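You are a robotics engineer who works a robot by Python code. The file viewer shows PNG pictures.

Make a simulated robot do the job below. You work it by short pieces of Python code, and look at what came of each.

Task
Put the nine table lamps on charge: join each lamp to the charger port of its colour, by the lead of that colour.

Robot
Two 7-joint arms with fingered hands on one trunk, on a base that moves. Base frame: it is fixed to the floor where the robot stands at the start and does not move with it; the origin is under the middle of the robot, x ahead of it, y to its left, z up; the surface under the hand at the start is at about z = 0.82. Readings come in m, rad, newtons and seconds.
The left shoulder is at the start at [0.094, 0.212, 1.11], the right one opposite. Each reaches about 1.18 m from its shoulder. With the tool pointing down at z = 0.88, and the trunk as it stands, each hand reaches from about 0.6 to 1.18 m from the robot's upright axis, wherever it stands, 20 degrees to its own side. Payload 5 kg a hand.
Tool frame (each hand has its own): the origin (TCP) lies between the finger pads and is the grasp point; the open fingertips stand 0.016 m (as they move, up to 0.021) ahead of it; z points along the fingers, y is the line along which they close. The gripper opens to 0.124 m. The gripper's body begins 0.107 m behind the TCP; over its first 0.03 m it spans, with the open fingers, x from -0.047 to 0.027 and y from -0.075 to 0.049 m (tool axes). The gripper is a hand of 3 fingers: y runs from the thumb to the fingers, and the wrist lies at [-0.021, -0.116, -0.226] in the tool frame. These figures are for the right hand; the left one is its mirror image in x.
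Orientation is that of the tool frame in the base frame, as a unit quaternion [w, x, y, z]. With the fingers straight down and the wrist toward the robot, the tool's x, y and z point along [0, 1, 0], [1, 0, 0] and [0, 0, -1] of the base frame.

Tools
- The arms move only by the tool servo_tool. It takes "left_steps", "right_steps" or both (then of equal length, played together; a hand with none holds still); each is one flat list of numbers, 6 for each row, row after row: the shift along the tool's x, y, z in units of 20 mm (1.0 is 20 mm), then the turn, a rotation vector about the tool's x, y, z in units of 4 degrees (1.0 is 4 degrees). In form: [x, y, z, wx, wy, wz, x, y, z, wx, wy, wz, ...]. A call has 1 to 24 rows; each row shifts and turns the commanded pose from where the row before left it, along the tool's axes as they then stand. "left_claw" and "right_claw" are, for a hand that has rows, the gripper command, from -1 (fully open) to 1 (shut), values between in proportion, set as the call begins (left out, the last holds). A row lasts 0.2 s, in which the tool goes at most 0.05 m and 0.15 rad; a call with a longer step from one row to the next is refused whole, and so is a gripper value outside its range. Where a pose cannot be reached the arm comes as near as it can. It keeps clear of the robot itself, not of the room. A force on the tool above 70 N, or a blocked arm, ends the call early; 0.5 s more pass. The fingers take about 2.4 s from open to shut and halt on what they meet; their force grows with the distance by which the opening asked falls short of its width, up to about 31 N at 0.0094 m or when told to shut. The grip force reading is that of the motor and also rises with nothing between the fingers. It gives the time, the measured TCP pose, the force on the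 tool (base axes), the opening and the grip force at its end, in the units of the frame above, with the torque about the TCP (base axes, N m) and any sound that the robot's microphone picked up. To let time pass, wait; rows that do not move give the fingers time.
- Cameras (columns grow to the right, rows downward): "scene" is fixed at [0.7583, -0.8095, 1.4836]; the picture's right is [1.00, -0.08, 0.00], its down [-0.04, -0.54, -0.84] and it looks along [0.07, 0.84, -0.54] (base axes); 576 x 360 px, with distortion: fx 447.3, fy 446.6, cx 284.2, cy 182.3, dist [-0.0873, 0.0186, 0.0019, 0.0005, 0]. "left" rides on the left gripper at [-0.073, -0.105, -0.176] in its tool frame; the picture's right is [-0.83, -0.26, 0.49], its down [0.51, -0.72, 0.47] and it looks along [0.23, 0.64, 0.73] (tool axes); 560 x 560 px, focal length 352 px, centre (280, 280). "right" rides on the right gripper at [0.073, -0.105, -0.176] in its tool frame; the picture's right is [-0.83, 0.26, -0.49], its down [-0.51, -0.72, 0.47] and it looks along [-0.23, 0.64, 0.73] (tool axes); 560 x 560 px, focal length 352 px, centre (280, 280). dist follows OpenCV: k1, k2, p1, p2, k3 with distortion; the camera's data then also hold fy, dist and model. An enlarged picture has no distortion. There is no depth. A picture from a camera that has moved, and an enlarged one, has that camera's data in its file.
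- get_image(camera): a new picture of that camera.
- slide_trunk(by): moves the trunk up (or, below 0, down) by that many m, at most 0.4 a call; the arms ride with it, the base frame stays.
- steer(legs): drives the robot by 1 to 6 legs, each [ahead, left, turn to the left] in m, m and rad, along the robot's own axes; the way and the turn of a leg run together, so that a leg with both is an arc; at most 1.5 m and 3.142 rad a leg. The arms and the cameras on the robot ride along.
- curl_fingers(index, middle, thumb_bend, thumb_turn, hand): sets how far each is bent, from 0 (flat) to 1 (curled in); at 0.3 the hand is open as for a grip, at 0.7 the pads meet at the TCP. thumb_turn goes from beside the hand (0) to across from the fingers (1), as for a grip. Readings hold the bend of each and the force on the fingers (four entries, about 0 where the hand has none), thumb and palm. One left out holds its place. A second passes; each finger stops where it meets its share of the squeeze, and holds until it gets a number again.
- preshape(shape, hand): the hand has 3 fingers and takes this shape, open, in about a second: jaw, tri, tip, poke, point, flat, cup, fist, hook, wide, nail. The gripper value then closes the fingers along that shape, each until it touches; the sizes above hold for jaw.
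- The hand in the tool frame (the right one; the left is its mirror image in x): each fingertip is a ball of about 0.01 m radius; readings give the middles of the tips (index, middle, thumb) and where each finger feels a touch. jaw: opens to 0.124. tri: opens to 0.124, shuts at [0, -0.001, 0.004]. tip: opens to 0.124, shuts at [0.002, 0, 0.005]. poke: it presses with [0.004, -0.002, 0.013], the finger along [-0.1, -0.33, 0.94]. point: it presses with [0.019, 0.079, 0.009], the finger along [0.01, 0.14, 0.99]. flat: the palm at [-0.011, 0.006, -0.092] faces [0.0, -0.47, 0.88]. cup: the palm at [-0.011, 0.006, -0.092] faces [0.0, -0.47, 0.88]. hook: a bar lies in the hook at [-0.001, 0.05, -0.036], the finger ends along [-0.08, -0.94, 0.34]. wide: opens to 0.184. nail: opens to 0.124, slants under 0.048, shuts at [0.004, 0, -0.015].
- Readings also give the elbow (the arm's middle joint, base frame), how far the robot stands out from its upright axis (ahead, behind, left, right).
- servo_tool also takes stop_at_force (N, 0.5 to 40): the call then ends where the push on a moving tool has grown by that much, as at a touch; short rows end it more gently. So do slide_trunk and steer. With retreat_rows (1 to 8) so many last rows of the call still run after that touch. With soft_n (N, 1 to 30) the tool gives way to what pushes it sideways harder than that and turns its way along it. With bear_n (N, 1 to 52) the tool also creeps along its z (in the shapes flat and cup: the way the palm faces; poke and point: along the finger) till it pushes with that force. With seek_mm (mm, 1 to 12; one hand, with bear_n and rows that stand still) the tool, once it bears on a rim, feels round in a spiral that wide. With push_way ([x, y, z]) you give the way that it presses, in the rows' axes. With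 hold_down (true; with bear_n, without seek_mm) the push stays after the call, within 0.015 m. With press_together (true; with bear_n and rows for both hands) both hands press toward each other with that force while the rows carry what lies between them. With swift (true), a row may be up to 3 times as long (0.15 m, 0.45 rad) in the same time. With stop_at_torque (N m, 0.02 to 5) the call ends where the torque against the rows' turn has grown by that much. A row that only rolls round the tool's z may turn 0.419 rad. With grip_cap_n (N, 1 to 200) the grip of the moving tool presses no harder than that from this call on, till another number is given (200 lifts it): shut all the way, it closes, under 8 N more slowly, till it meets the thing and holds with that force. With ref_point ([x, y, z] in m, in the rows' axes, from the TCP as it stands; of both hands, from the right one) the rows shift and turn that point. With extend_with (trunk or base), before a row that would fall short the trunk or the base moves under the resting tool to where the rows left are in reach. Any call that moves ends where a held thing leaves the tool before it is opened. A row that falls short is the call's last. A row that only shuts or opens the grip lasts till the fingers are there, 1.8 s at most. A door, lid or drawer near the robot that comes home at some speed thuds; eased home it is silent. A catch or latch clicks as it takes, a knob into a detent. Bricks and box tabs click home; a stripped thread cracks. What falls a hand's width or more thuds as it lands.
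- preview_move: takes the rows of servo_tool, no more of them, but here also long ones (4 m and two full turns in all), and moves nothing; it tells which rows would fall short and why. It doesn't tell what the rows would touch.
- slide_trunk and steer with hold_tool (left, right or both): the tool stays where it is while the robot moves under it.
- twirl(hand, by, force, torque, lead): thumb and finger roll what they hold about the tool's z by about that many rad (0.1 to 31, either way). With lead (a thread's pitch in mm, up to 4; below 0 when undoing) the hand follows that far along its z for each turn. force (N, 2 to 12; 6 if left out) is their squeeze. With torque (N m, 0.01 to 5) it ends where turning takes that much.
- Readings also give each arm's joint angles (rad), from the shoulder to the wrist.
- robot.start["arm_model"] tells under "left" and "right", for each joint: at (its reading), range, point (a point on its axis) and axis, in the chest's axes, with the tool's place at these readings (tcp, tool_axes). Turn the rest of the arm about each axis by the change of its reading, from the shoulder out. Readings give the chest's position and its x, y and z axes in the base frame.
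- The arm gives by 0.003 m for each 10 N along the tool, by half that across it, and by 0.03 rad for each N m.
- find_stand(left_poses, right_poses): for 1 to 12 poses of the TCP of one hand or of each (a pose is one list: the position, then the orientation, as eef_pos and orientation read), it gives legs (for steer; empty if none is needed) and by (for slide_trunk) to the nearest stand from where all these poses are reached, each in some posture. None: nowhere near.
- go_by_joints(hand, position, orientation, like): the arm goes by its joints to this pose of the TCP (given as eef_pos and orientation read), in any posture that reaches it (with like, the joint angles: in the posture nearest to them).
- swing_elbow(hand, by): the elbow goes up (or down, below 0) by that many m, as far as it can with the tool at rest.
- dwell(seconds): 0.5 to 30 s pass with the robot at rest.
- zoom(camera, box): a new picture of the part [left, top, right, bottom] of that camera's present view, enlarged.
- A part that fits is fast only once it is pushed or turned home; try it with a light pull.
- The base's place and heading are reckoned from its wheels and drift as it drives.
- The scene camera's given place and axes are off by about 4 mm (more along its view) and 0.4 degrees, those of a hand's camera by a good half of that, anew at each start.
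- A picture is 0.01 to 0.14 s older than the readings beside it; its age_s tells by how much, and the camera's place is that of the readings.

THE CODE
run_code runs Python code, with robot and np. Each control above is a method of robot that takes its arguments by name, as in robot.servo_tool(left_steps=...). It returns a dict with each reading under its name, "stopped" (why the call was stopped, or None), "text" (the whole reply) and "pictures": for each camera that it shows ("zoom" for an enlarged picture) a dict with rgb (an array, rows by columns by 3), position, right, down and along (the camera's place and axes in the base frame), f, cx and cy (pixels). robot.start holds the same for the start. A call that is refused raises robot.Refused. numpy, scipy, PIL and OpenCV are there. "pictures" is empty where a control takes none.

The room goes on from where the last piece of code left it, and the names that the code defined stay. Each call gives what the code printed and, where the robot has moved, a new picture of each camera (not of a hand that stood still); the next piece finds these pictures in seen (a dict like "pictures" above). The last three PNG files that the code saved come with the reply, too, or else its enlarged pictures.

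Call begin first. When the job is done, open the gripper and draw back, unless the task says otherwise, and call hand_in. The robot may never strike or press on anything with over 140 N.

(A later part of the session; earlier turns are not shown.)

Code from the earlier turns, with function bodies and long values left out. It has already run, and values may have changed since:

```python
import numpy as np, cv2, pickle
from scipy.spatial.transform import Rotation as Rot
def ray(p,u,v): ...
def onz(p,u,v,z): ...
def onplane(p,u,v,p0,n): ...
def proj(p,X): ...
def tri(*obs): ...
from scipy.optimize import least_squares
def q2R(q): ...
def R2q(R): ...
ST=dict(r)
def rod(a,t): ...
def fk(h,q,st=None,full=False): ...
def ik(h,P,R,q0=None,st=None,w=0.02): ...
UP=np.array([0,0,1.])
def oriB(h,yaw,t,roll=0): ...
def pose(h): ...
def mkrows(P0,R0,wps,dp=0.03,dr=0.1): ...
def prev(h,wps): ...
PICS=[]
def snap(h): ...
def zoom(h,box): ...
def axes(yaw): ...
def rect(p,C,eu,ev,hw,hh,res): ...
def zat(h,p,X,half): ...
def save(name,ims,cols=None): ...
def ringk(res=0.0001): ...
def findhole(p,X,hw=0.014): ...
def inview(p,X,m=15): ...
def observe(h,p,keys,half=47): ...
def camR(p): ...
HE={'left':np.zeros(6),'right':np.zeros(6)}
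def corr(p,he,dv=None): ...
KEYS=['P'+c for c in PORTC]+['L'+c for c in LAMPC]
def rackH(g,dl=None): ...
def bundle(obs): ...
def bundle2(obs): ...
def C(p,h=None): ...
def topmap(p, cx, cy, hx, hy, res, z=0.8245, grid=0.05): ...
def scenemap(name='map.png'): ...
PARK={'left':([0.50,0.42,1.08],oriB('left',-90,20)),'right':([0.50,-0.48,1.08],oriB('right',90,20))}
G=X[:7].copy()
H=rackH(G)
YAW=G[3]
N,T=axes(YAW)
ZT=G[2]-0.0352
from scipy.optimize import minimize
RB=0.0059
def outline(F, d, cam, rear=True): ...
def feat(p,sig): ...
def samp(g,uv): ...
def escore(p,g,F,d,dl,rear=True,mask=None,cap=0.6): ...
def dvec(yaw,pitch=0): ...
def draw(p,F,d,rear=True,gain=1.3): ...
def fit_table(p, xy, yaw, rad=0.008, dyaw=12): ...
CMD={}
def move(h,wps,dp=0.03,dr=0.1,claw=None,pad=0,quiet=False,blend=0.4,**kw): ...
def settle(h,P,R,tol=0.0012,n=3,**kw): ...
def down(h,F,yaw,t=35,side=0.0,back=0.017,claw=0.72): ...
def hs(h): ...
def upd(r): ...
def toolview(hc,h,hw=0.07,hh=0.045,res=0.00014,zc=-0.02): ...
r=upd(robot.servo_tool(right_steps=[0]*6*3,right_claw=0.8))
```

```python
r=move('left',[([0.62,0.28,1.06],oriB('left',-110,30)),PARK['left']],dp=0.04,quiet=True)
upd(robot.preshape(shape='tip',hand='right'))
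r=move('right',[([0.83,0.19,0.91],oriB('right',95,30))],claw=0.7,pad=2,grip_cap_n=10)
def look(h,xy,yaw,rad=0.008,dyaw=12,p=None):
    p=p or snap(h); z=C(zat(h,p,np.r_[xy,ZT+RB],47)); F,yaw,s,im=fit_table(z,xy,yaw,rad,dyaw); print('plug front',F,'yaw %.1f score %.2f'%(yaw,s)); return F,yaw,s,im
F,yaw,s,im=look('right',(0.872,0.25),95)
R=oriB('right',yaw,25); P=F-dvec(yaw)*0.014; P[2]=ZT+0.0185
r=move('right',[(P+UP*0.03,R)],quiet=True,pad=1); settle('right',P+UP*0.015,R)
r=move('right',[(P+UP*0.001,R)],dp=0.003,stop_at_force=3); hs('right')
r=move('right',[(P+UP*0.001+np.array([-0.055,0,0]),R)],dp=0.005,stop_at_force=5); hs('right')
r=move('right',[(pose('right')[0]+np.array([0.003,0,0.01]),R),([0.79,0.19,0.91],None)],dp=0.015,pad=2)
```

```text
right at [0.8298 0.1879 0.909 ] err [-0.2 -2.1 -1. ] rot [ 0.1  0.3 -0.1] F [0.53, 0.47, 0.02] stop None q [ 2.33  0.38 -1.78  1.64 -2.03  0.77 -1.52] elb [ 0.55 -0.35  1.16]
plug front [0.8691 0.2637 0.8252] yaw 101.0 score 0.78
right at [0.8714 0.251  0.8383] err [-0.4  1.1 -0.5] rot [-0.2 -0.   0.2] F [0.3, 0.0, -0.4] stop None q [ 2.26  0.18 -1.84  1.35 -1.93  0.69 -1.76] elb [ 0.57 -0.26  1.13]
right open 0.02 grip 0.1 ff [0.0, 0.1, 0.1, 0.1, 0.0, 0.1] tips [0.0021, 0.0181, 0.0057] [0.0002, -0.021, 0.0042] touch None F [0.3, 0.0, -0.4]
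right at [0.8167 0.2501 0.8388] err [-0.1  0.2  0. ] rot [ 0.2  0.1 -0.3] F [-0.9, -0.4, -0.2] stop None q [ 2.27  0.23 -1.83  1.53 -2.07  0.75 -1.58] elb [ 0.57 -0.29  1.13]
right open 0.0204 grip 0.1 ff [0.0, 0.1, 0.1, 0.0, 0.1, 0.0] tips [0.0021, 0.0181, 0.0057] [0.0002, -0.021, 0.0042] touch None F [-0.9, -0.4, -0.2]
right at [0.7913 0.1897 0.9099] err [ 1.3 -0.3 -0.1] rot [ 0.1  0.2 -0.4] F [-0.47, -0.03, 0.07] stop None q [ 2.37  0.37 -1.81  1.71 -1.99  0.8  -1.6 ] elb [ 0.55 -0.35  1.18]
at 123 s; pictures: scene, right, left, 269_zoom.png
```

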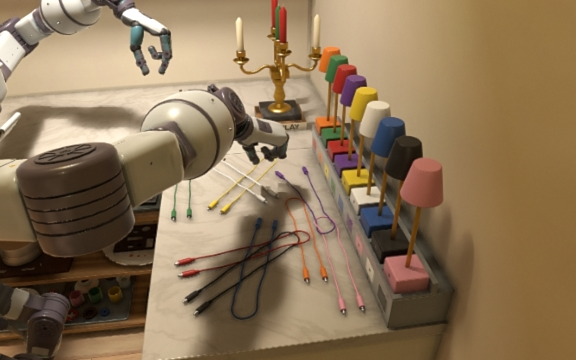

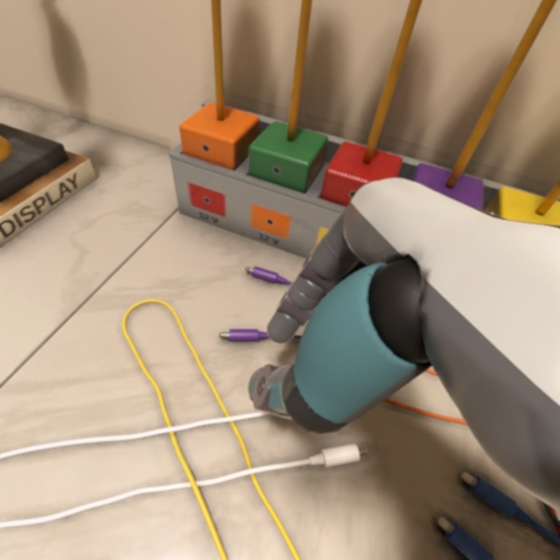

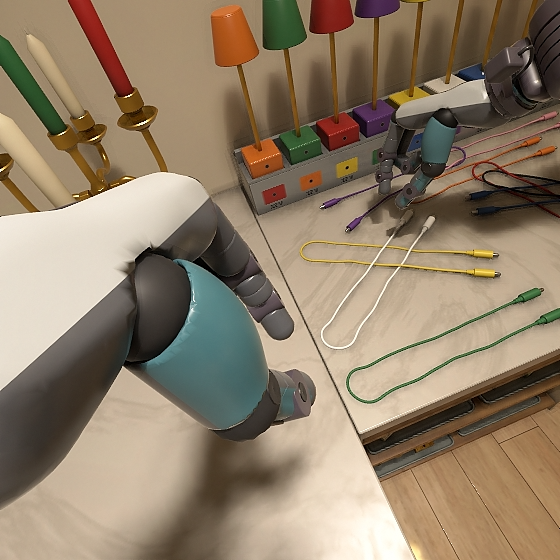

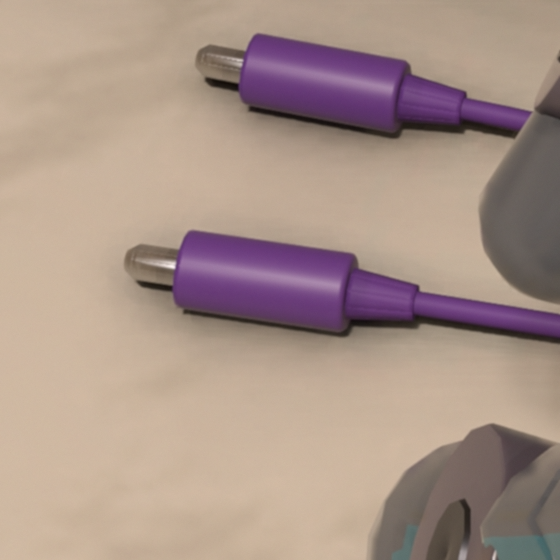

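```python
TIP={'right':np.array([0.004,0,-0.015]),'left':np.array([-0.004,0,-0.015])}
def down(h,F,yaw,t=25,side=0.0,back=0.016,claw=0.65,roll=0):
    d=dvec(yaw); R=oriB(h,yaw,t,roll); e=np.cross(UP,d)
    P=F-d*back+e*side; P[2]=ZT+0.012; P=P-R@TIP[h]
    r=move(h,[(P+UP*0.04,R)],claw=claw,quiet=True)
    if r['stopped']: return r
    r=move(h,[(P+UP*0.018,R)],dp=0.011,quiet=True,pad=1)
    r=settle(h,P+UP*0.018,R)
    r=move(h,[(P+UP*0.005,R)],dp=0.003,quiet=True,stop_at_force=3)
    if not r['stopped']: r=move(h,[(P-UP*0.004,R)],dp=0.0008,stop_at_force=2)
    print('height over plan',((pose(h)[0]-P)*1000).round(1)); hs(h)
    return r
p=snap('right'); a=onz(C(p,'right'),244,336,ZT+RB); b=onz(C(p,'right'),220,336,ZT+RB); print(a,np.degrees(np.arctan2(*(b-a)[1::-1])))
F,yaw,s,im=look('right',a[:2],np.degrees(np.arctan2(*(b-a)[1::-1])),p=p)
upd(robot.preshape(shape='nail',hand='right'))
r=down('right',F,yaw,t=25)
z=zoom('right',[200,290,340,430]); 
pl=snap('left'); z=zat('left',pl,F,47)
```

```text
[0.8336 0.2392 0.8252] 119.09788943550994
plug front [0.8279 0.251  0.8252] yaw 118.9 score 0.79
right at [0.8338 0.2411 0.8154] err [-0.5  1.7  3.4] rot [ 0.1 -0.3  0. ] F [-0.7, -0.1, 0.6] stop stopped in row 9 (right hand): the force on the tool changed by as much as was asked; the commanded pose now lies on the row's line, as far along as the tool got q [ 2.2   0.24 -1.81  1.37 -1.65  0.59 -2.29] elb [ 0.57 -0.29  1.11]
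height over plan [-0.5  1.7 -0.6]
right open 0.0225 grip 0.0 ff [0.0, 0.0, 0.0, 0.0, 0.5, 0.1] tips [0.0044, 0.0214, -0.0153] [0.0029, -0.0202, -0.0169] touch [None, None, [-0.0034, -0.017, -0.006]] F [-0.7, -0.1, 0.6]
at 131 s; pictures: scene, right, 277_zoom.png, 284_zoom.png, 286_zoom.png
```

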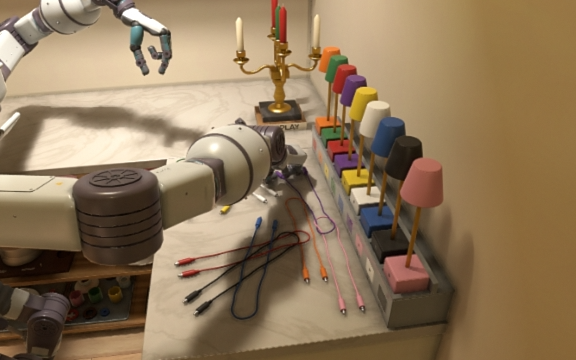

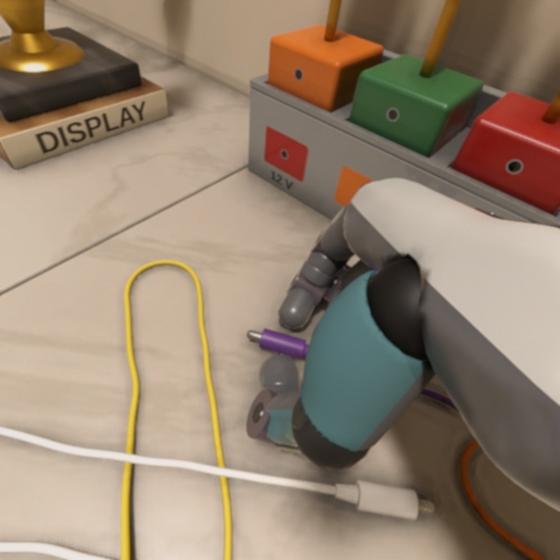

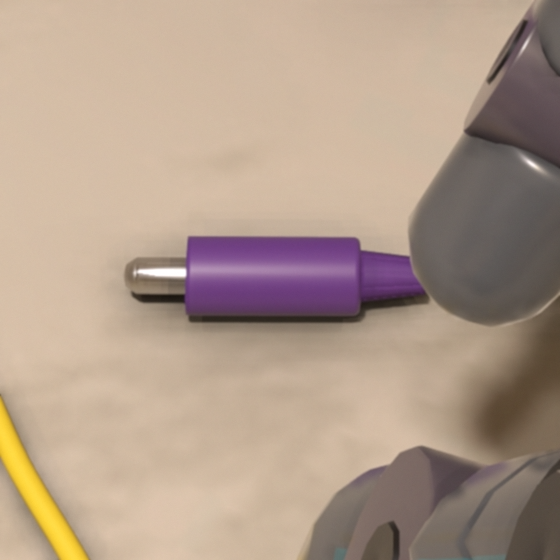

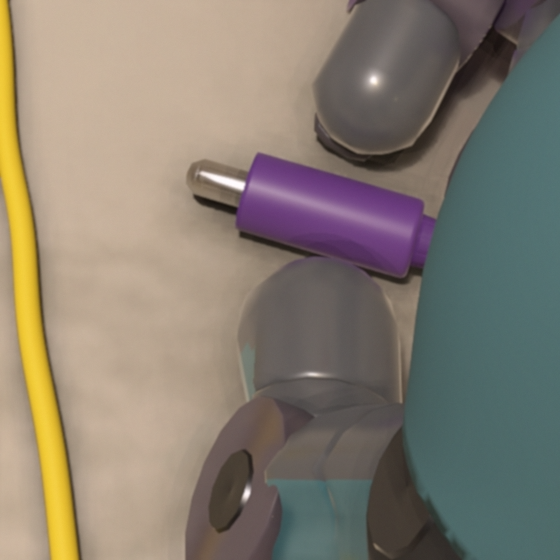

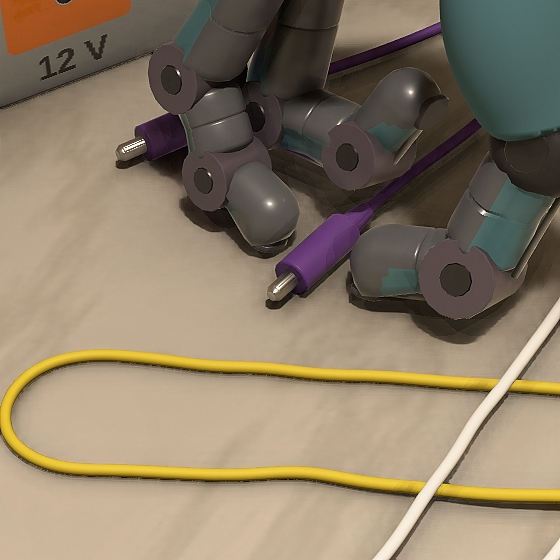

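```python
def shut(h,cap=5,bear=3,n=6):
    R=pose(h)[1]
    r=upd(robot.servo_tool(**{h+'_steps':[0]*6*n,h+'_claw':1.0},grip_cap_n=cap,bear_n=bear,push_way=[float(x) for x in R.T@(-UP)]))
    CMD[h]=pose(h); print(r['stopped'],pose(h)[0]); hs(h); return r
r=shut('right')
z=zat('left',pl,F,47)
r=move('right',[(pose('right')[0]+UP*0.006,None)],dp=0.002,pad=3); hs('right')
z=zat('left',pl,F,47); z=zoom('right',[220,290,340,410])
```

```text
None [0.8337 0.2396 0.8161]
right open 0.0066 grip 5.3 ff [3.9, 0.1, 0.1, 0.1, 5.2, 0.1] tips [0.0065, 0.0107, -0.0144] [0.003, -0.0147, -0.0167] touch [[0.0039, 0.004, -0.0119], None, [-0.0004, -0.0095, -0.0119]] F [-0.24, -0.36, 2.89]
right at [0.8335 0.2397 0.8195] err [-0.2  0.1 -2.6] rot [-0.1 -0.1 -0. ] F [-0.18, -0.08, -0.09] stop None q [ 2.2   0.24 -1.8   1.37 -1.65  0.6  -2.29] elb [ 0.57 -0.29  1.11]
right open 0.0062 grip 4.6 ff [3.2, 0.0, 0.0, 0.0, 3.0, 0.0] tips [0.0065, 0.0107, -0.0144] [0.003, -0.0147, -0.0167] touch [[0.0039, 0.0041, -0.0112], None, [0.0008, -0.0066, -0.0131]] F [-0.18, -0.08, -0.09]
at 135 s; pictures: scene, right, 289_zoom.png, 291_zoom.png, 292_zoom.png
```

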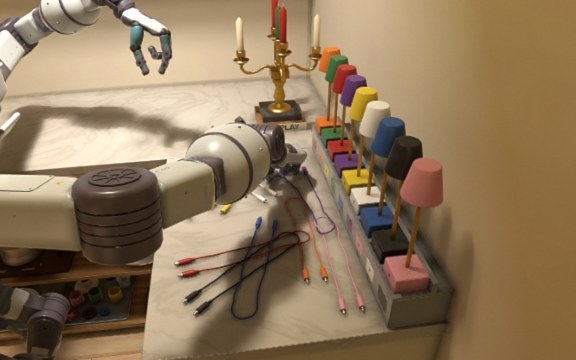

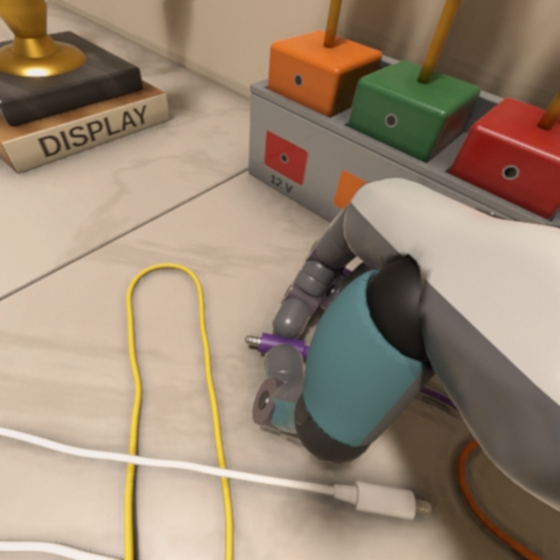

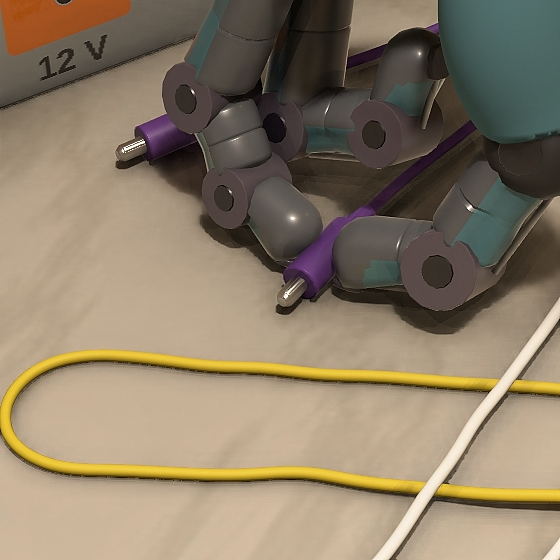

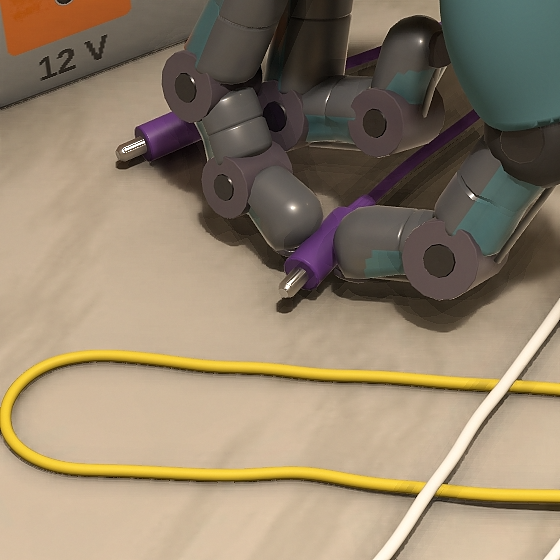

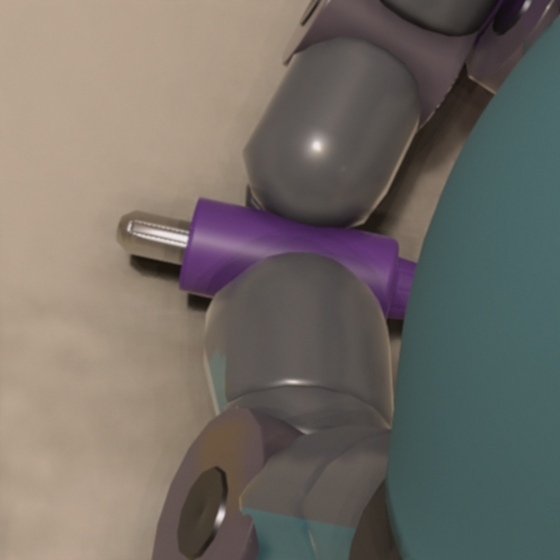

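```python
for cap in (5,10,16,30):
    r=upd(robot.servo_tool(right_steps=[0]*6*8,right_claw=1.0,grip_cap_n=cap)); print(cap,r['stopped']); hs('right')
    if r['stopped']: break
r=upd(robot.dwell(seconds=4)); hs('right')
z=zat('left',pl,F,47); z=zoom('right',[220,290,340,410])
```

```text
5 None
right open 0.0055 grip 2.8 ff [2.7, 0.0, 0.0, 0.1, 2.6, 0.0] tips [0.0065, 0.0107, -0.0144] [0.004, -0.0151, -0.0175] touch [[0.0034, 0.0044, -0.0101], None, [0.0024, -0.0054, -0.0119]] F [0.01, 0.0, -0.06]
10 None
right open 0.0046 grip 4.2 ff [3.1, 0.1, 0.1, 0.0, 3.0, 0.1] tips [0.0071, 0.0111, -0.0145] [0.0028, -0.0138, -0.0168] touch [[0.0031, 0.0047, -0.0096], None, [0.0025, -0.0064, -0.0107]] F [-0.16, -0.28, -0.05]
16 None
right open 0.0037 grip 7.3 ff [6.4, 0.0, 0.0, 0.0, 6.1, 0.0] tips [0.0071, 0.0111, -0.0145] [0.0041, -0.0141, -0.0166] touch [[0.0012, 0.0033, -0.0083], None, [0.0022, -0.0071, -0.0103]] F [0.06, -0.22, -0.35]
30 None
right open 0.003 grip 13.9 ff [12.1, 0.0, 0.0, 0.1, 11.8, 0.0] tips [0.0071, 0.0111, -0.0145] [0.0041, -0.0141, -0.0166] touch [[0.0021, 0.0041, -0.0086], None, [0.0033, -0.0077, -0.0097]] F [0.07, -0.04, -0.3]
right open 0.003 grip 12.9 ff [12.1, 0.0, 0.0, 0.0, 11.9, 0.0] tips [0.0071, 0.0111, -0.0145] [0.0041, -0.0141, -0.0166] touch [[0.0021, 0.0035, -0.008], None, [0.0027, -0.0066, -0.01]] F [0.07, -0.09, -0.2]
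at 146 s; pictures: scene, 299_zoom.png, 300_zoom.png
```

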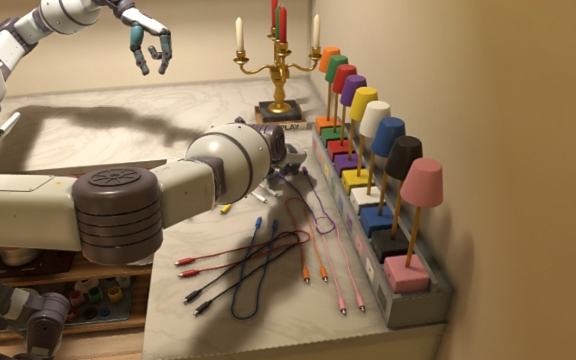

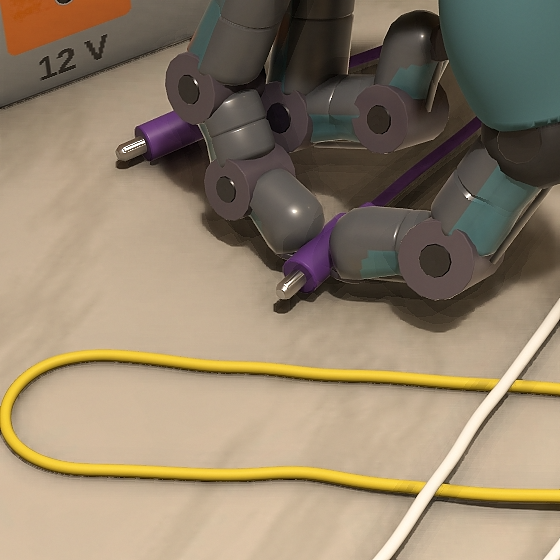

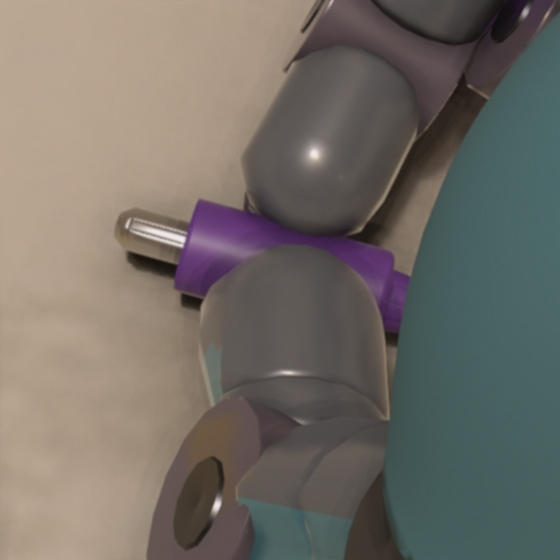

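```python
def occl(h,cam,P,R,tips):
    sg=1 if h=='right' else -1
    ti,tt=np.array(tips[0]),np.array(tips[2]); S=[]
    for s in np.linspace(0,1,5):
        S.append((ti+s*np.array([0.001*sg,0.024,-0.007]),0.0105)); S.append((tt+s*np.array([0,-0.029,-0.010]),0.0112))
    Cc=np.array([P+R@c for c,_ in S]); rr=np.array([r for _,r in S])
    def m(X):
        v=X-cam; L=np.linalg.norm(v,axis=1); v=v/L[:,None]; q=Cc-cam
        t=v@q.T; d2=(q*q).sum(1)[None]-t*t
        return (~((d2<(rr+0.0005)**2)&(t<L[:,None]+0.003)).any(1)).astype(float)
    return m
def fit_hand(h,views,F0,d0,prior=None,rng=(0.004,12),seed=0):
    # views: corrected zoom pictures; prior: f(F,d)->penalty
    P,R=pose(h); e1=np.cross(UP,d0); e1/=np.linalg.norm(e1); e2=np.cross(d0,e1)
    def mk(x):
        d=d0+np.radians(x[3])*e1+np.radians(x[4])*e2; d/=np.linalg.norm(d)
        return F0+(x[0]*d0+x[1]*e1+x[2]*e2)/1000+(d-d0)*0.008,d
    ms=[occl(h,v['position'],P,R,ST[h+'_fingertips']) for v in views]
    px=[v['f']/np.linalg.norm(F0-v['position'])/1000 for v in views]
    def cost(x,gs,dl,fm=None):
        F,d=mk(x); return -sum(escore(v,g,F,d,dl,rear=False,mask=m) for v,g,m in zip(views,gs,fm or ms))+(prior(F,d) if prior else 0)
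    g1=[feat(v,k*0.6) for v,k in zip(views,px)]; g2=[feat(v,k*0.2) for v,k in zip(views,px)]
    rs=np.random.RandomState(seed); xs=rs.uniform(-1,1,(700,5))*np.r_[[rng[0]*1000]*3,[rng[1]]*2]; xs[0]=0
    sc=np.array([cost(x,g1,0.0009) for x in xs]); best=None
    for x in xs[np.argsort(sc)[:4]]:
        for gs,dl,st in ((g1,0.0008,1.0),(g2,0.0003,0.4)):
            fm=[(lambda X,w=m(outline(*mk(x),v['position'],False)[0]):w) for m,v in zip(ms,views)]
            o=minimize(cost,x,args=(gs,dl,fm),method='Nelder-Mead',options=dict(initial_simplex=np.vstack([x,x+np.diag([st]*3+[4*st]*2)]),xatol=0.03,fatol=2e-4,maxfev=500)); x=o.x
        if best is None or o.fun<best.fun: best=o
    F,d=mk(best.x); ims=[]
    for v,m in zip(views,ms):
        im=np.clip(v['rgb']*1.3,0,255).astype(np.uint8).copy(); O=outline(F,d,v['position'],False)[0]
        for (u,w),k in zip(proj(v,O),m(O)): cv2.circle(im,(int(u),int(w)),1,(0,255,255) if k else (255,0,0),-1)
        ims.append(im)
    return F,d,-best.fun,ims
def intool(h,F,d):
    P,R=pose(h); f=R.T@(F-P); dd=R.T@d; tp=np.array(ST[h+'_fingertips']); mid=(tp[0]+tp[2])/2
    back=(f-mid)@dd; off=f-dd*back-mid
    print('in tool: front',f,'dir',dd,'lean %.1f side %.1f'%(np.degrees(np.arctan2(dd[2],abs(dd[0]))),np.degrees(np.arcsin(dd[1]))),'back %.1f'%(back*1000),'off',(off*1000).round(1))
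    return f,dd
def two(h,o,F0,d0):
    a=C(zat(h,snap(h),F0,50)); b=C(zat(o,snap(o),F0,47)); F,d,s,ims=fit_hand(h,[a,b],F0,d0); print(F,d,s); intool(h,F,d); return F,d,ims
Fg,dg,ims=two('right','left',F+UP*0.004,dvec(yaw,5))
r=move('right',[(pose('right')[0]+UP*0.04,None)],dp=0.008,pad=3); hs('right')
Fg,dg,ims2=two('right','left',Fg+UP*0.04,dg)
save('a.png',ims+ims2,2)
```

```text
[0.8253 0.2502 0.8259] [-0.5316  0.8462 -0.0379] 1.0227052164264023
in tool: front [ 0.0147 -0.002  -0.0005] dir [ 0.8892 -0.0573  0.4538] lean 27.0 side -3.3 back 14.9 off [-4.2  0.4  8.3]
right at [0.8336 0.2401 0.8571] err [ 0.2  0.4 -2.2] rot [-0.  -0.1 -0. ] F [-0.3, 0.08, 0.16] stop None q [ 2.24  0.25 -1.77  1.39 -1.62  0.64 -2.3 ] elb [ 0.57 -0.29  1.13]
right open 0.0023 grip 13.8 ff [12.3, 0.0, 0.0, 0.0, 11.8, 0.1] tips [0.0062, 0.0096, -0.0136] [0.0041, -0.0141, -0.0166] touch [[0.0014, 0.0026, -0.0066], None, [0.0035, -0.0062, -0.0098]] F [-0.3, 0.08, 0.16]
[0.8229 0.2501 0.8662] [-0.5602  0.8222  0.1006] 1.2067382988092061
in tool: front [ 0.0165 -0.0045 -0.0024] dir [ 0.9411 -0.0931  0.325 ] lean 19.0 side -5.3 back 15.0 off [-2.8 -0.8  7.8]
at 148 s; pictures: scene, right, a.png
```

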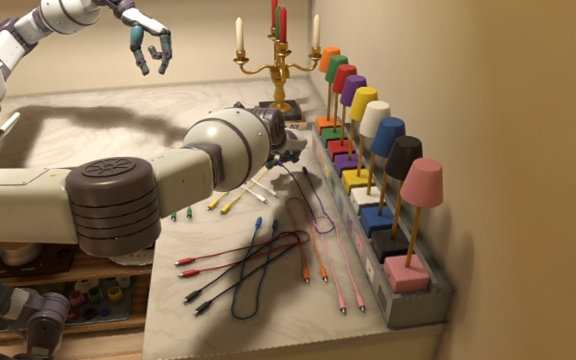

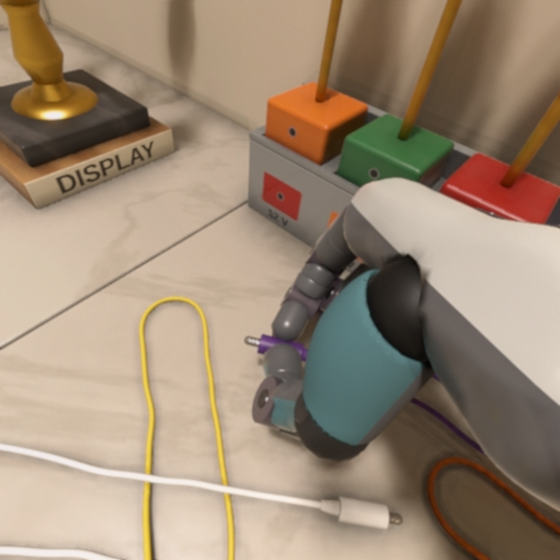

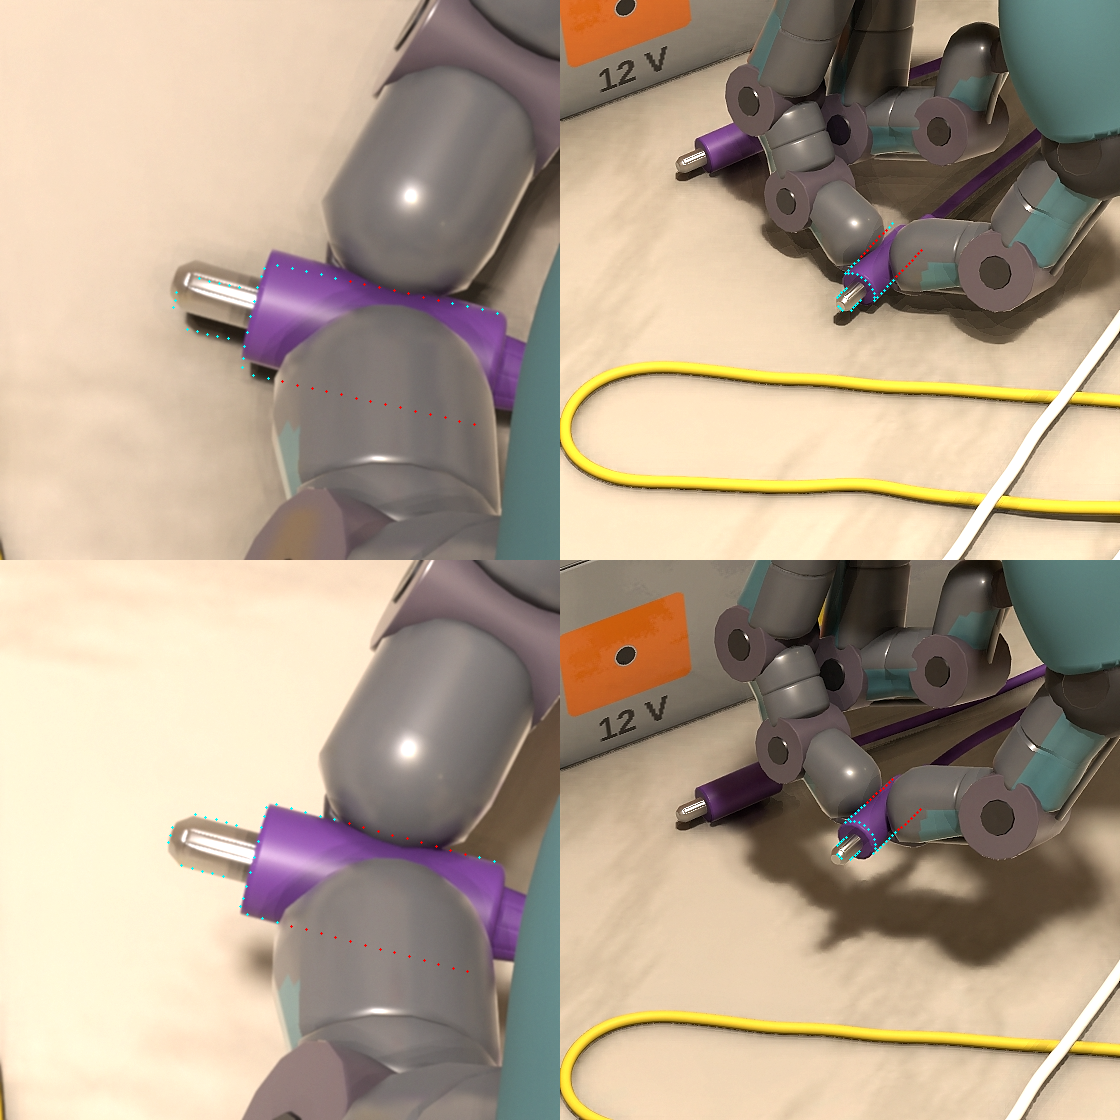

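```python
r=move('right',[(pose('right')[0]-UP*0.03,None)],dp=0.008,pad=1); hs('right')
for i in range(3):
    r=upd(robot.dwell(seconds=6)); hs('right')
Fg,dg,ims2=two('right','left',Fg-UP*0.03,dg)
pr=snap('right'); pl=snap('left')
z=zat('left',pl,pr['position'],60)
# shade geometry from the first left views
p=C(PICS[1],'left'); im=rect(p,H['Lgreen']+N*0.028+UP*0.11,-T,-UP,0.12,0.16,0.0005).copy()
for k in range(-40,271,20):
    j=int((0.27-k/1000)/0.0005); cv2.line(im,(0,j),(15,j),(0,255,255),1); cv2.putText(im,str(k),(17,j+4),0,0.4,(0,255,255),1)
save('a.png',[ims2[0],z['rgb'],im])
print(tri((C(PICS[0],'left'),360,27),(C(PICS[1],'left'),383,8)),tri((C(PICS[0],'left'),343,199),(C(PICS[1],'left'),328,201)),H['Lorange'])
print(tri((C(PICS[0],'left'),441,39),(C(PICS[1],'left'),454,31)),tri((C(PICS[0],'left'),390,226),(C(PICS[1],'left'),371,232)),H['Lgreen'])
```

```text
right at [0.8329 0.2414 0.828 ] err [-0.7  1.3  0.9] rot [0.  0.1 0. ] F [-0.2, 1.4, -0.5] stop None q [ 2.2   0.24 -1.79  1.37 -1.65  0.61 -2.29] elb [ 0.57 -0.29  1.11]
right open 0.0023 grip 13.4 ff [12.2, 0.1, 0.0, 0.1, 11.9, 0.0] tips [0.0062, 0.0096, -0.0136] [0.0041, -0.0141, -0.0166] touch [[0.0014, 0.0031, -0.007], None, [0.0024, -0.0071, -0.0101]] F [-0.2, 1.4, -0.5]
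right open 0.0024 grip 13.6 ff [12.7, 0.1, 0.1, 0.1, 12.1, 0.0] tips [0.0062, 0.0096, -0.0136] [0.0041, -0.0141, -0.0166] touch [[-0.0001, 0.0027, -0.0072], None, [0.0034, -0.0071, -0.0097]] F [0.19, -0.08, -0.2]
right open 0.0024 grip 13.3 ff [12.1, 0.0, 0.0, 0.0, 11.7, 0.0] tips [0.0091, 0.0093, -0.0142] [0.0041, -0.0136, -0.0156] touch [[0.0041, 0.0039, -0.007], None, [0.0053, -0.007, -0.0097]] F [-0.01, 0.05, -0.15]
right open 0.0028 grip 13.2 ff [12.5, 0.0, 0.0, 0.1, 12.0, 0.1] tips [0.0091, 0.0093, -0.0142] [0.0047, -0.0142, -0.0156] touch [[0.006, 0.0042, -0.0077], None, [0.005, -0.0069, -0.011]] F [0.05, 0.06, -0.14]
[0.8246 0.2525 0.8349] [-0.5403  0.8415  0.0078] 0.8734222058341533
in tool: front [ 0.0154 -0.0019 -0.0004] dir [ 0.9086 -0.0669  0.4123] lean 24.4 side -3.8 back 13.7 off [-3.9  1.5  8.8]
(array([0.9825, 0.3541, 1.1415]), array([0.0008, 0.0008])) (array([0.9819, 0.3473, 0.9434]), array([0.0059, 0.0059])) [0.9549 0.3527 0.9136]
(array([0.9847, 0.2778, 1.142 ]), array([0.0001, 0.0001])) (array([0.9873, 0.2764, 0.9348]), array([0.0019, 0.0019])) [0.9595 0.2767 0.9136]
at 167 s; pictures: scene, right, a.png
```

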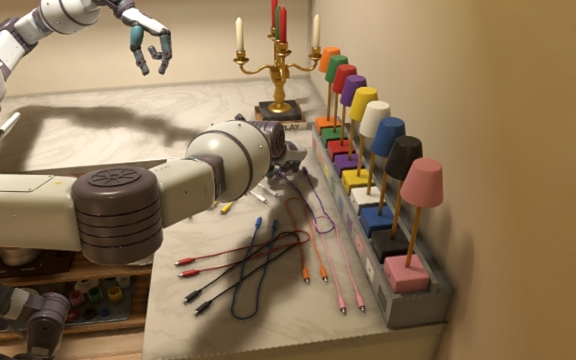

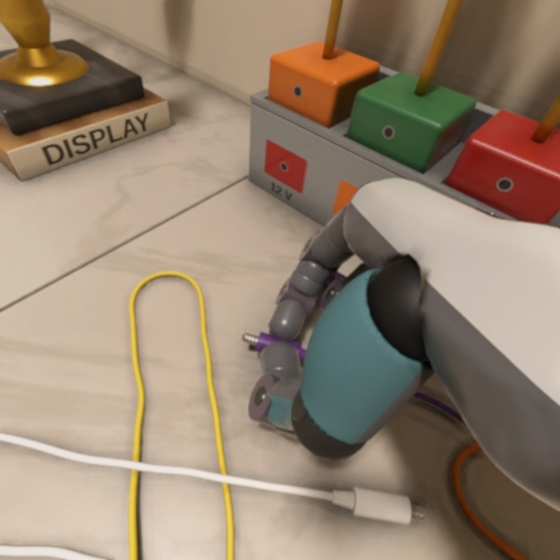

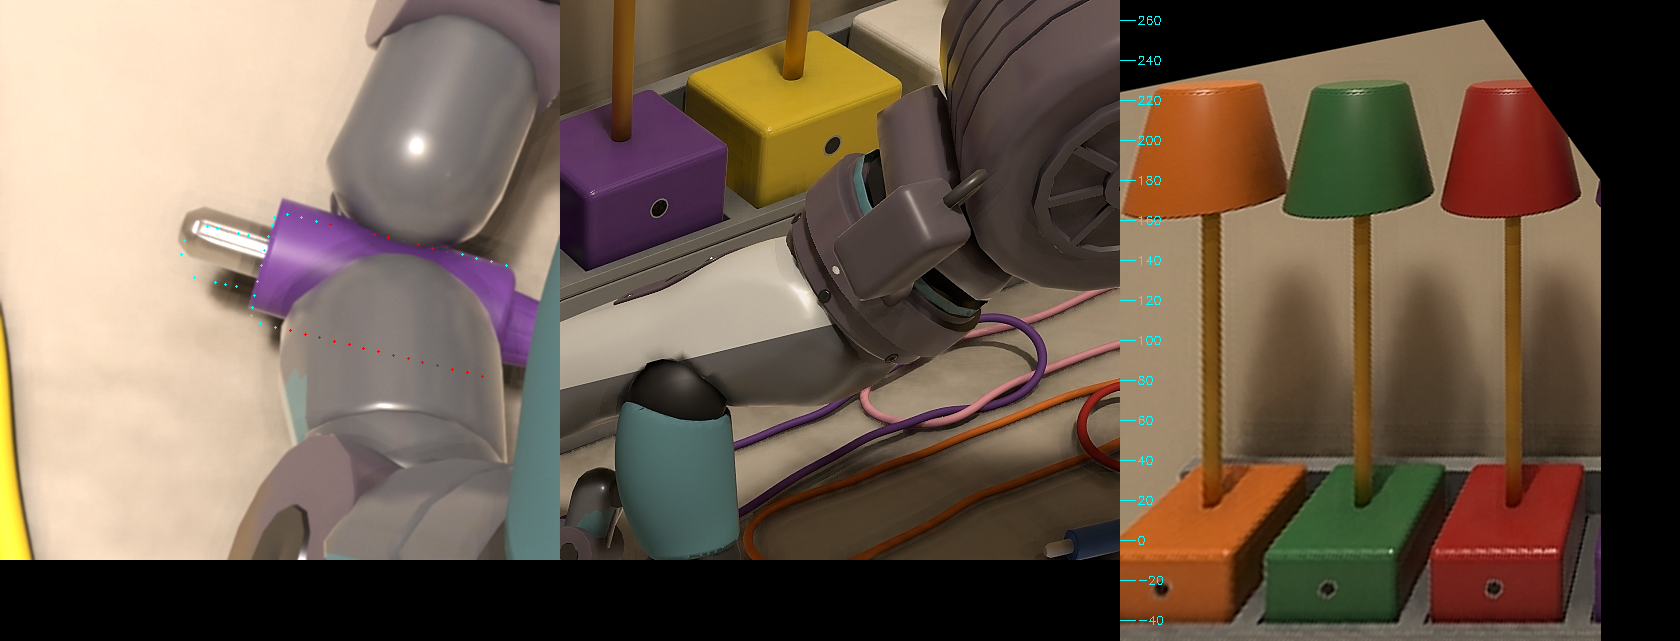

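```python
CAND=np.array([0.856,0.574,0.0])
def spheres(h):
    s=1 if h=='right' else -1
    L=[('cam',(0.076,-0.114,-0.186),0.023),('stalk',(0.04,-0.115,-0.205),0.022),('wrist',(-0.021,-0.116,-0.226),0.062),('cuff',(-0.008,-0.07,-0.175),0.045),
       ('palm',(-0.003,-0.01,-0.125),0.036),('mcp',(0.008,0.035,-0.10),0.022),('thb',(0.003,-0.055,-0.075),0.026),('thk',(0.003,-0.045,-0.026),0.015),
       ('pip',(0.009,0.058,-0.048),0.015),('dip',(0.007,0.038,-0.021),0.013),('mpip',(-0.016,0.042,-0.034),0.015),('mdip',(-0.015,0.005,-0.034),0.014)]
    return [(n,np.array([c[0]*s,c[1],c[2]]),r) for n,c,r in L]
def sdbox(q,lo,hi):
    d=np.maximum(np.array(lo)-q,q-np.array(hi)); return np.linalg.norm(np.maximum(d,0))+min(d.max(),0)
def clear(h,P,R,show=True):
    out=[]
    for n,c,rr in spheres(h):
        X=P+R@c; q=np.array([(X-G[:3])@N,(X-G[:3])@T,X[2]]); o={}
        o['table']=X[2]-ZT; o['rack']=sdbox(q,[0,-0.35,0.8],[0.1,0.35,0.90]); o['base']=sdbox(q,[0.006,-0.335,0.8],[0.06,0.335,0.936])
        ty=(q[1]-np.clip(np.round(q[1]/G[4]),-4,4)*G[4]); rad=np.hypot(q[0]-0.032,ty)
        o['pole']=np.hypot(rad-0.004,max(0,q[2]-1.1)); o['shade']=np.hypot(max(0,rad-0.036),max(0,1.08-q[2],q[2]-1.145))
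        o['cand']=np.hypot(max(0,np.linalg.norm((X-CAND)[:2])-(0.165 if X[2]>0.97 else 0.11)),max(0,X[2]-1.32))
        for k,v in o.items(): out.append((round((v-rr)*1000),n,k))
    out.sort()
    if show: print('clear',[o for o in out if o[2]!='table'][:4],[o for o in out if o[2]=='table'][:1])
    return out
def align(h,dd,roll=0,pitch=0):
    # hand orientation that lays the in-tool plug direction dd along the socket's axis
    lean=np.degrees(np.arctan2(dd[2],abs(dd[0]))); R=oriB(h,YAW,lean,roll); a=R@dd; b=dvec(YAW,pitch)
    w=np.cross(a,b); return Rot.from_rotvec(w/max(np.linalg.norm(w),1e-9)*np.arccos(np.clip(a@b,-1,1))).as_matrix()@R
f,dd=np.array([0.0165,-0.0045,-0.0024]),np.array([0.9411,-0.0931,0.325])
for k in ['Ppurple','Lpurple']:
  for roll in (-25,-10,0,10):
    R=align('right',dd,roll); P=H[k]-R@f; q,ep,er,mg=ik('right',P,R); print(k,roll,q.round(2),round(ep,4)); clear('right',P,R)
R=align('right',dd,0)
r=move('right',[([0.825,0.22,0.88],None),([0.80,0.10,0.90],oriB('right',70,25)),([0.82,-0.03,0.885],oriB('right',20,25))],dp=0.015,dr=0.07,pad=2); hs('right')
```

```text
Ppurple -25 [ 2.27 -0.09 -2.14  0.88 -2.04  1.88 -0.58] 0.0
clear [(2, 'thk', 'rack'), (6, 'dip', 'rack'), (6, 'thb', 'rack'), (8, 'thk', 'base')] [(19, 'thk', 'table')]
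Ppurple -10 [ 2.31  0.02 -2.04  1.   -1.93  1.77 -0.51] 0.0
clear [(1, 'cam', 'pole'), (2, 'thk', 'rack'), (6, 'dip', 'rack'), (7, 'thb', 'rack')] [(30, 'thk', 'table')]
Ppurple 0 [ 2.31  0.1  -1.96  1.06 -1.87  1.69 -0.49] 0.0
clear [(2, 'thk', 'rack'), (6, 'dip', 'rack'), (8, 'thk', 'base'), (10, 'cam', 'shade')] [(37, 'dip', 'table')]
Ppurple 10 [ 2.3   0.18 -1.88  1.11 -1.83  1.61 -0.47] 0.0
clear [(-6, 'cam', 'shade'), (-1, 'cam', 'pole'), (2, 'thk', 'rack'), (6, 'dip', 'rack')] [(29, 'dip', 'table')]
Lpurple -25 [ 2.11 -0.4  -1.59  0.41 -2.66  1.98 -0.89] 0.0055
clear [(1, 'thk', 'rack'), (2, 'thk', 'base'), (7, 'cam', 'pole'), (8, 'dip', 'base')] [(78, 'thk', 'table')]
Lpurple -10 [ 2.26 -0.33 -1.92  0.52 -2.    1.86 -0.7 ] 0.0
clear [(-23, 'cam', 'shade'), (-5, 'cam', 'pole'), (2, 'stalk', 'shade'), (2, 'thk', 'base')] [(90, 'thk', 'table')]
Lpurple 0 [ 2.3  -0.23 -1.89  0.67 -1.86  1.79 -0.6 ] 0.0
clear [(-21, 'cam', 'shade'), (2, 'thk', 'base'), (6, 'dip', 'base'), (12, 'cam', 'pole')] [(96, 'dip', 'table')]
Lpurple 10 [ 2.32 -0.13 -1.84  0.79 -1.77  1.7  -0.53] 0.0
clear [(-23, 'cam', 'shade'), (1, 'stalk', 'shade'), (2, 'thk', 'base'), (4, 'cam', 'pole')] [(88, 'dip', 'table')]
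right at [ 0.8201 -0.03    0.8869] err [0.1 0.  1.9] rot [-0.5  0.2 -0. ] F [-0.22, -0.21, -0.58] stop None q [ 2.4   0.4  -1.87  1.79 -2.09  1.7  -0.39] elb [ 0.54 -0.37  1.19]
right open 0.0021 grip 14.0 ff [13.8, 0.0, 0.0, 0.0, 13.5, 0.0] tips [0.006, 0.0099, -0.0138] [0.0038, -0.0136, -0.0164] touch [[0.0013, 0.0041, -0.0072], None, [0.0035, -0.0055, -0.011]] F [-0.22, -0.21, -0.58]
at 174 s; pictures: scene, right
```

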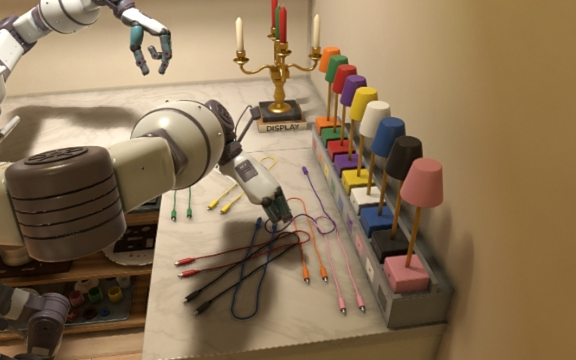

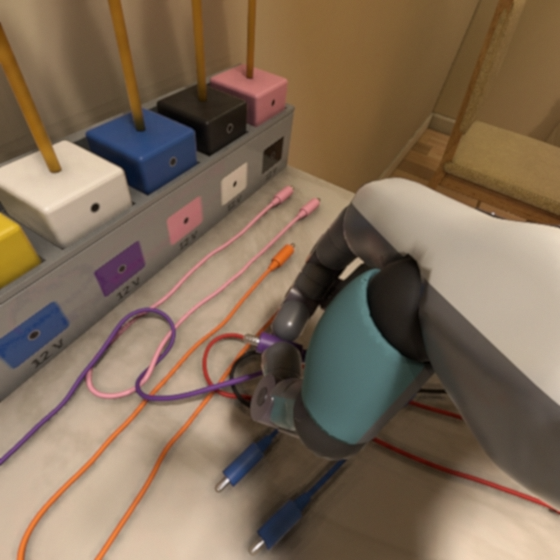

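```python
ps=snap('scene'); SO=[]; ims=[]
for k in KEYS:
    u,v=proj(ps,H[k]); z=zoom('scene',[round(u)-48,round(v)-30,round(u)+48,round(v)+30])
    im=z['rgb']; uu,vv=proj(z,H[k]); c=im[int(vv)-45:int(vv)+45,int(uu)-45:int(uu)+45]; c=cv2.resize(c,None,fx=2,fy=2,interpolation=cv2.INTER_CUBIC)
    cv2.circle(c,(int((uu-int(uu)+45)*2),int((vv-int(vv)+45)*2)),2,(0,255,255),-1); ims.append(c); SO.append((k,z))
save('a.png',ims,9); print(z['f'],z['rgb'].shape)
```

```text
2594.8 (358, 576, 3)
at 174 s; pictures: a.png
```

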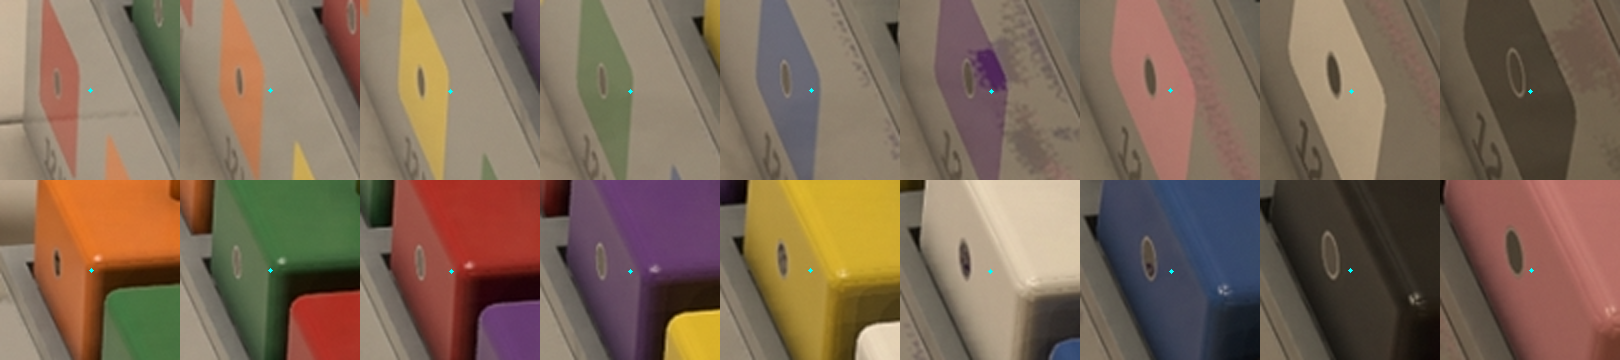

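```python
pts=[(57,83),(239,82),(421,81),(602,80),(786,79),(968,78),(1150,77),(1333,76),(1516,73),(57,263),(237,262),(420,262),(601,261),(782,260),(965,259),(1148,257),(1330,255),(1514,252)]
so=[]
for i,((k,z),(a,b)) in enumerate(zip(SO,pts)):
    uu,vv=proj(z,H[k]); so.append((k,z,np.array([int(uu)-45+(a+0.5-180*(i%9))/2,int(vv)-45+(b+0.5-180*(i//9))/2])))
def f_(x): return np.r_[np.concatenate([(proj(corr(z,x),H[k])-uv)/0.4 for k,z,uv in so]),x/np.r_[[0.004]*3,[0.007]*3]]
s=least_squares(f_,np.zeros(6),x_scale=1e-3); HE['scene']=s.x; print(s.x*1000,(f_(s.x)[:36]*0.4).std())
def szoom(X,hw=48):
    u,v=proj(C(ps,'scene'),X); hh=round(hw*0.625); u=np.clip(u,hw,576-hw); v=np.clip(v,hh,360-hh)
    return C(zoom('scene',[round(u)-hw,round(v)-hh,round(u)+hw,round(v)+hh]))
def crop(im,p,X,half=140,out=420):
    u,v=proj(p,X); M=np.array([[out/2/half,0,-(u-half)*out/2/half],[0,out/2/half,-(v-half)*out/2/half]]); return cv2.warpAffine(im,M,(out,out),flags=cv2.INTER_CUBIC)
def groove(h,sd=0.0007,depth=0.008):
    P,R=pose(h); tp=np.array(ST[h+'_fingertips']); mid=P+R@((tp[0]+tp[2])/2); y=R[:,1]
    def pr(F,d):
        q=F-mid; q=q-d*(q@d); dn=np.cross(y,d); dn*=np.sign(dn@R[:,2])/np.linalg.norm(dn)
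        return 0.01*(((q@dn-depth)/sd)**2+((q@y)/sd)**2)
    return pr
P,R=pose('right'); F0=P+R@f; d0=R@dd
a=C(zat('right',snap('right'),F0,47)); b=szoom(F0)
F1,d1,s1,i1=fit_hand('right',[a,b],F0,d0); print(s1); f1,dd1=intool('right',F1,d1)
F2,d2,s2,i2=fit_hand('right',[a],F0,d0,prior=groove('right')); print(s2); f2,dd2=intool('right',F2,d2)
save('a.png',[crop(i1[0],a,F1,200,500),crop(i1[1],b,F1,90,500),crop(i2[0],a,F1,200,500)])
```

```text
[-1.5367 -0.6717 -1.1293 -1.3882  6.4118  9.2065] 0.22534098029041494
1.0095195262598387
in tool: front [ 0.0167 -0.0014 -0.0015] dir [ 0.9637 -0.0772  0.2558] lean 14.9 side -4.4 back 14.8 off [-2.5  1.6  9.8]
0.8569787284487855
in tool: front [ 0.0172 -0.0025 -0.0034] dir [ 0.9594 -0.0605  0.2753] lean 16.0 side -3.5 back 15.0 off [-2.1  0.2  7.5]
at 174 s; pictures: a.png
```

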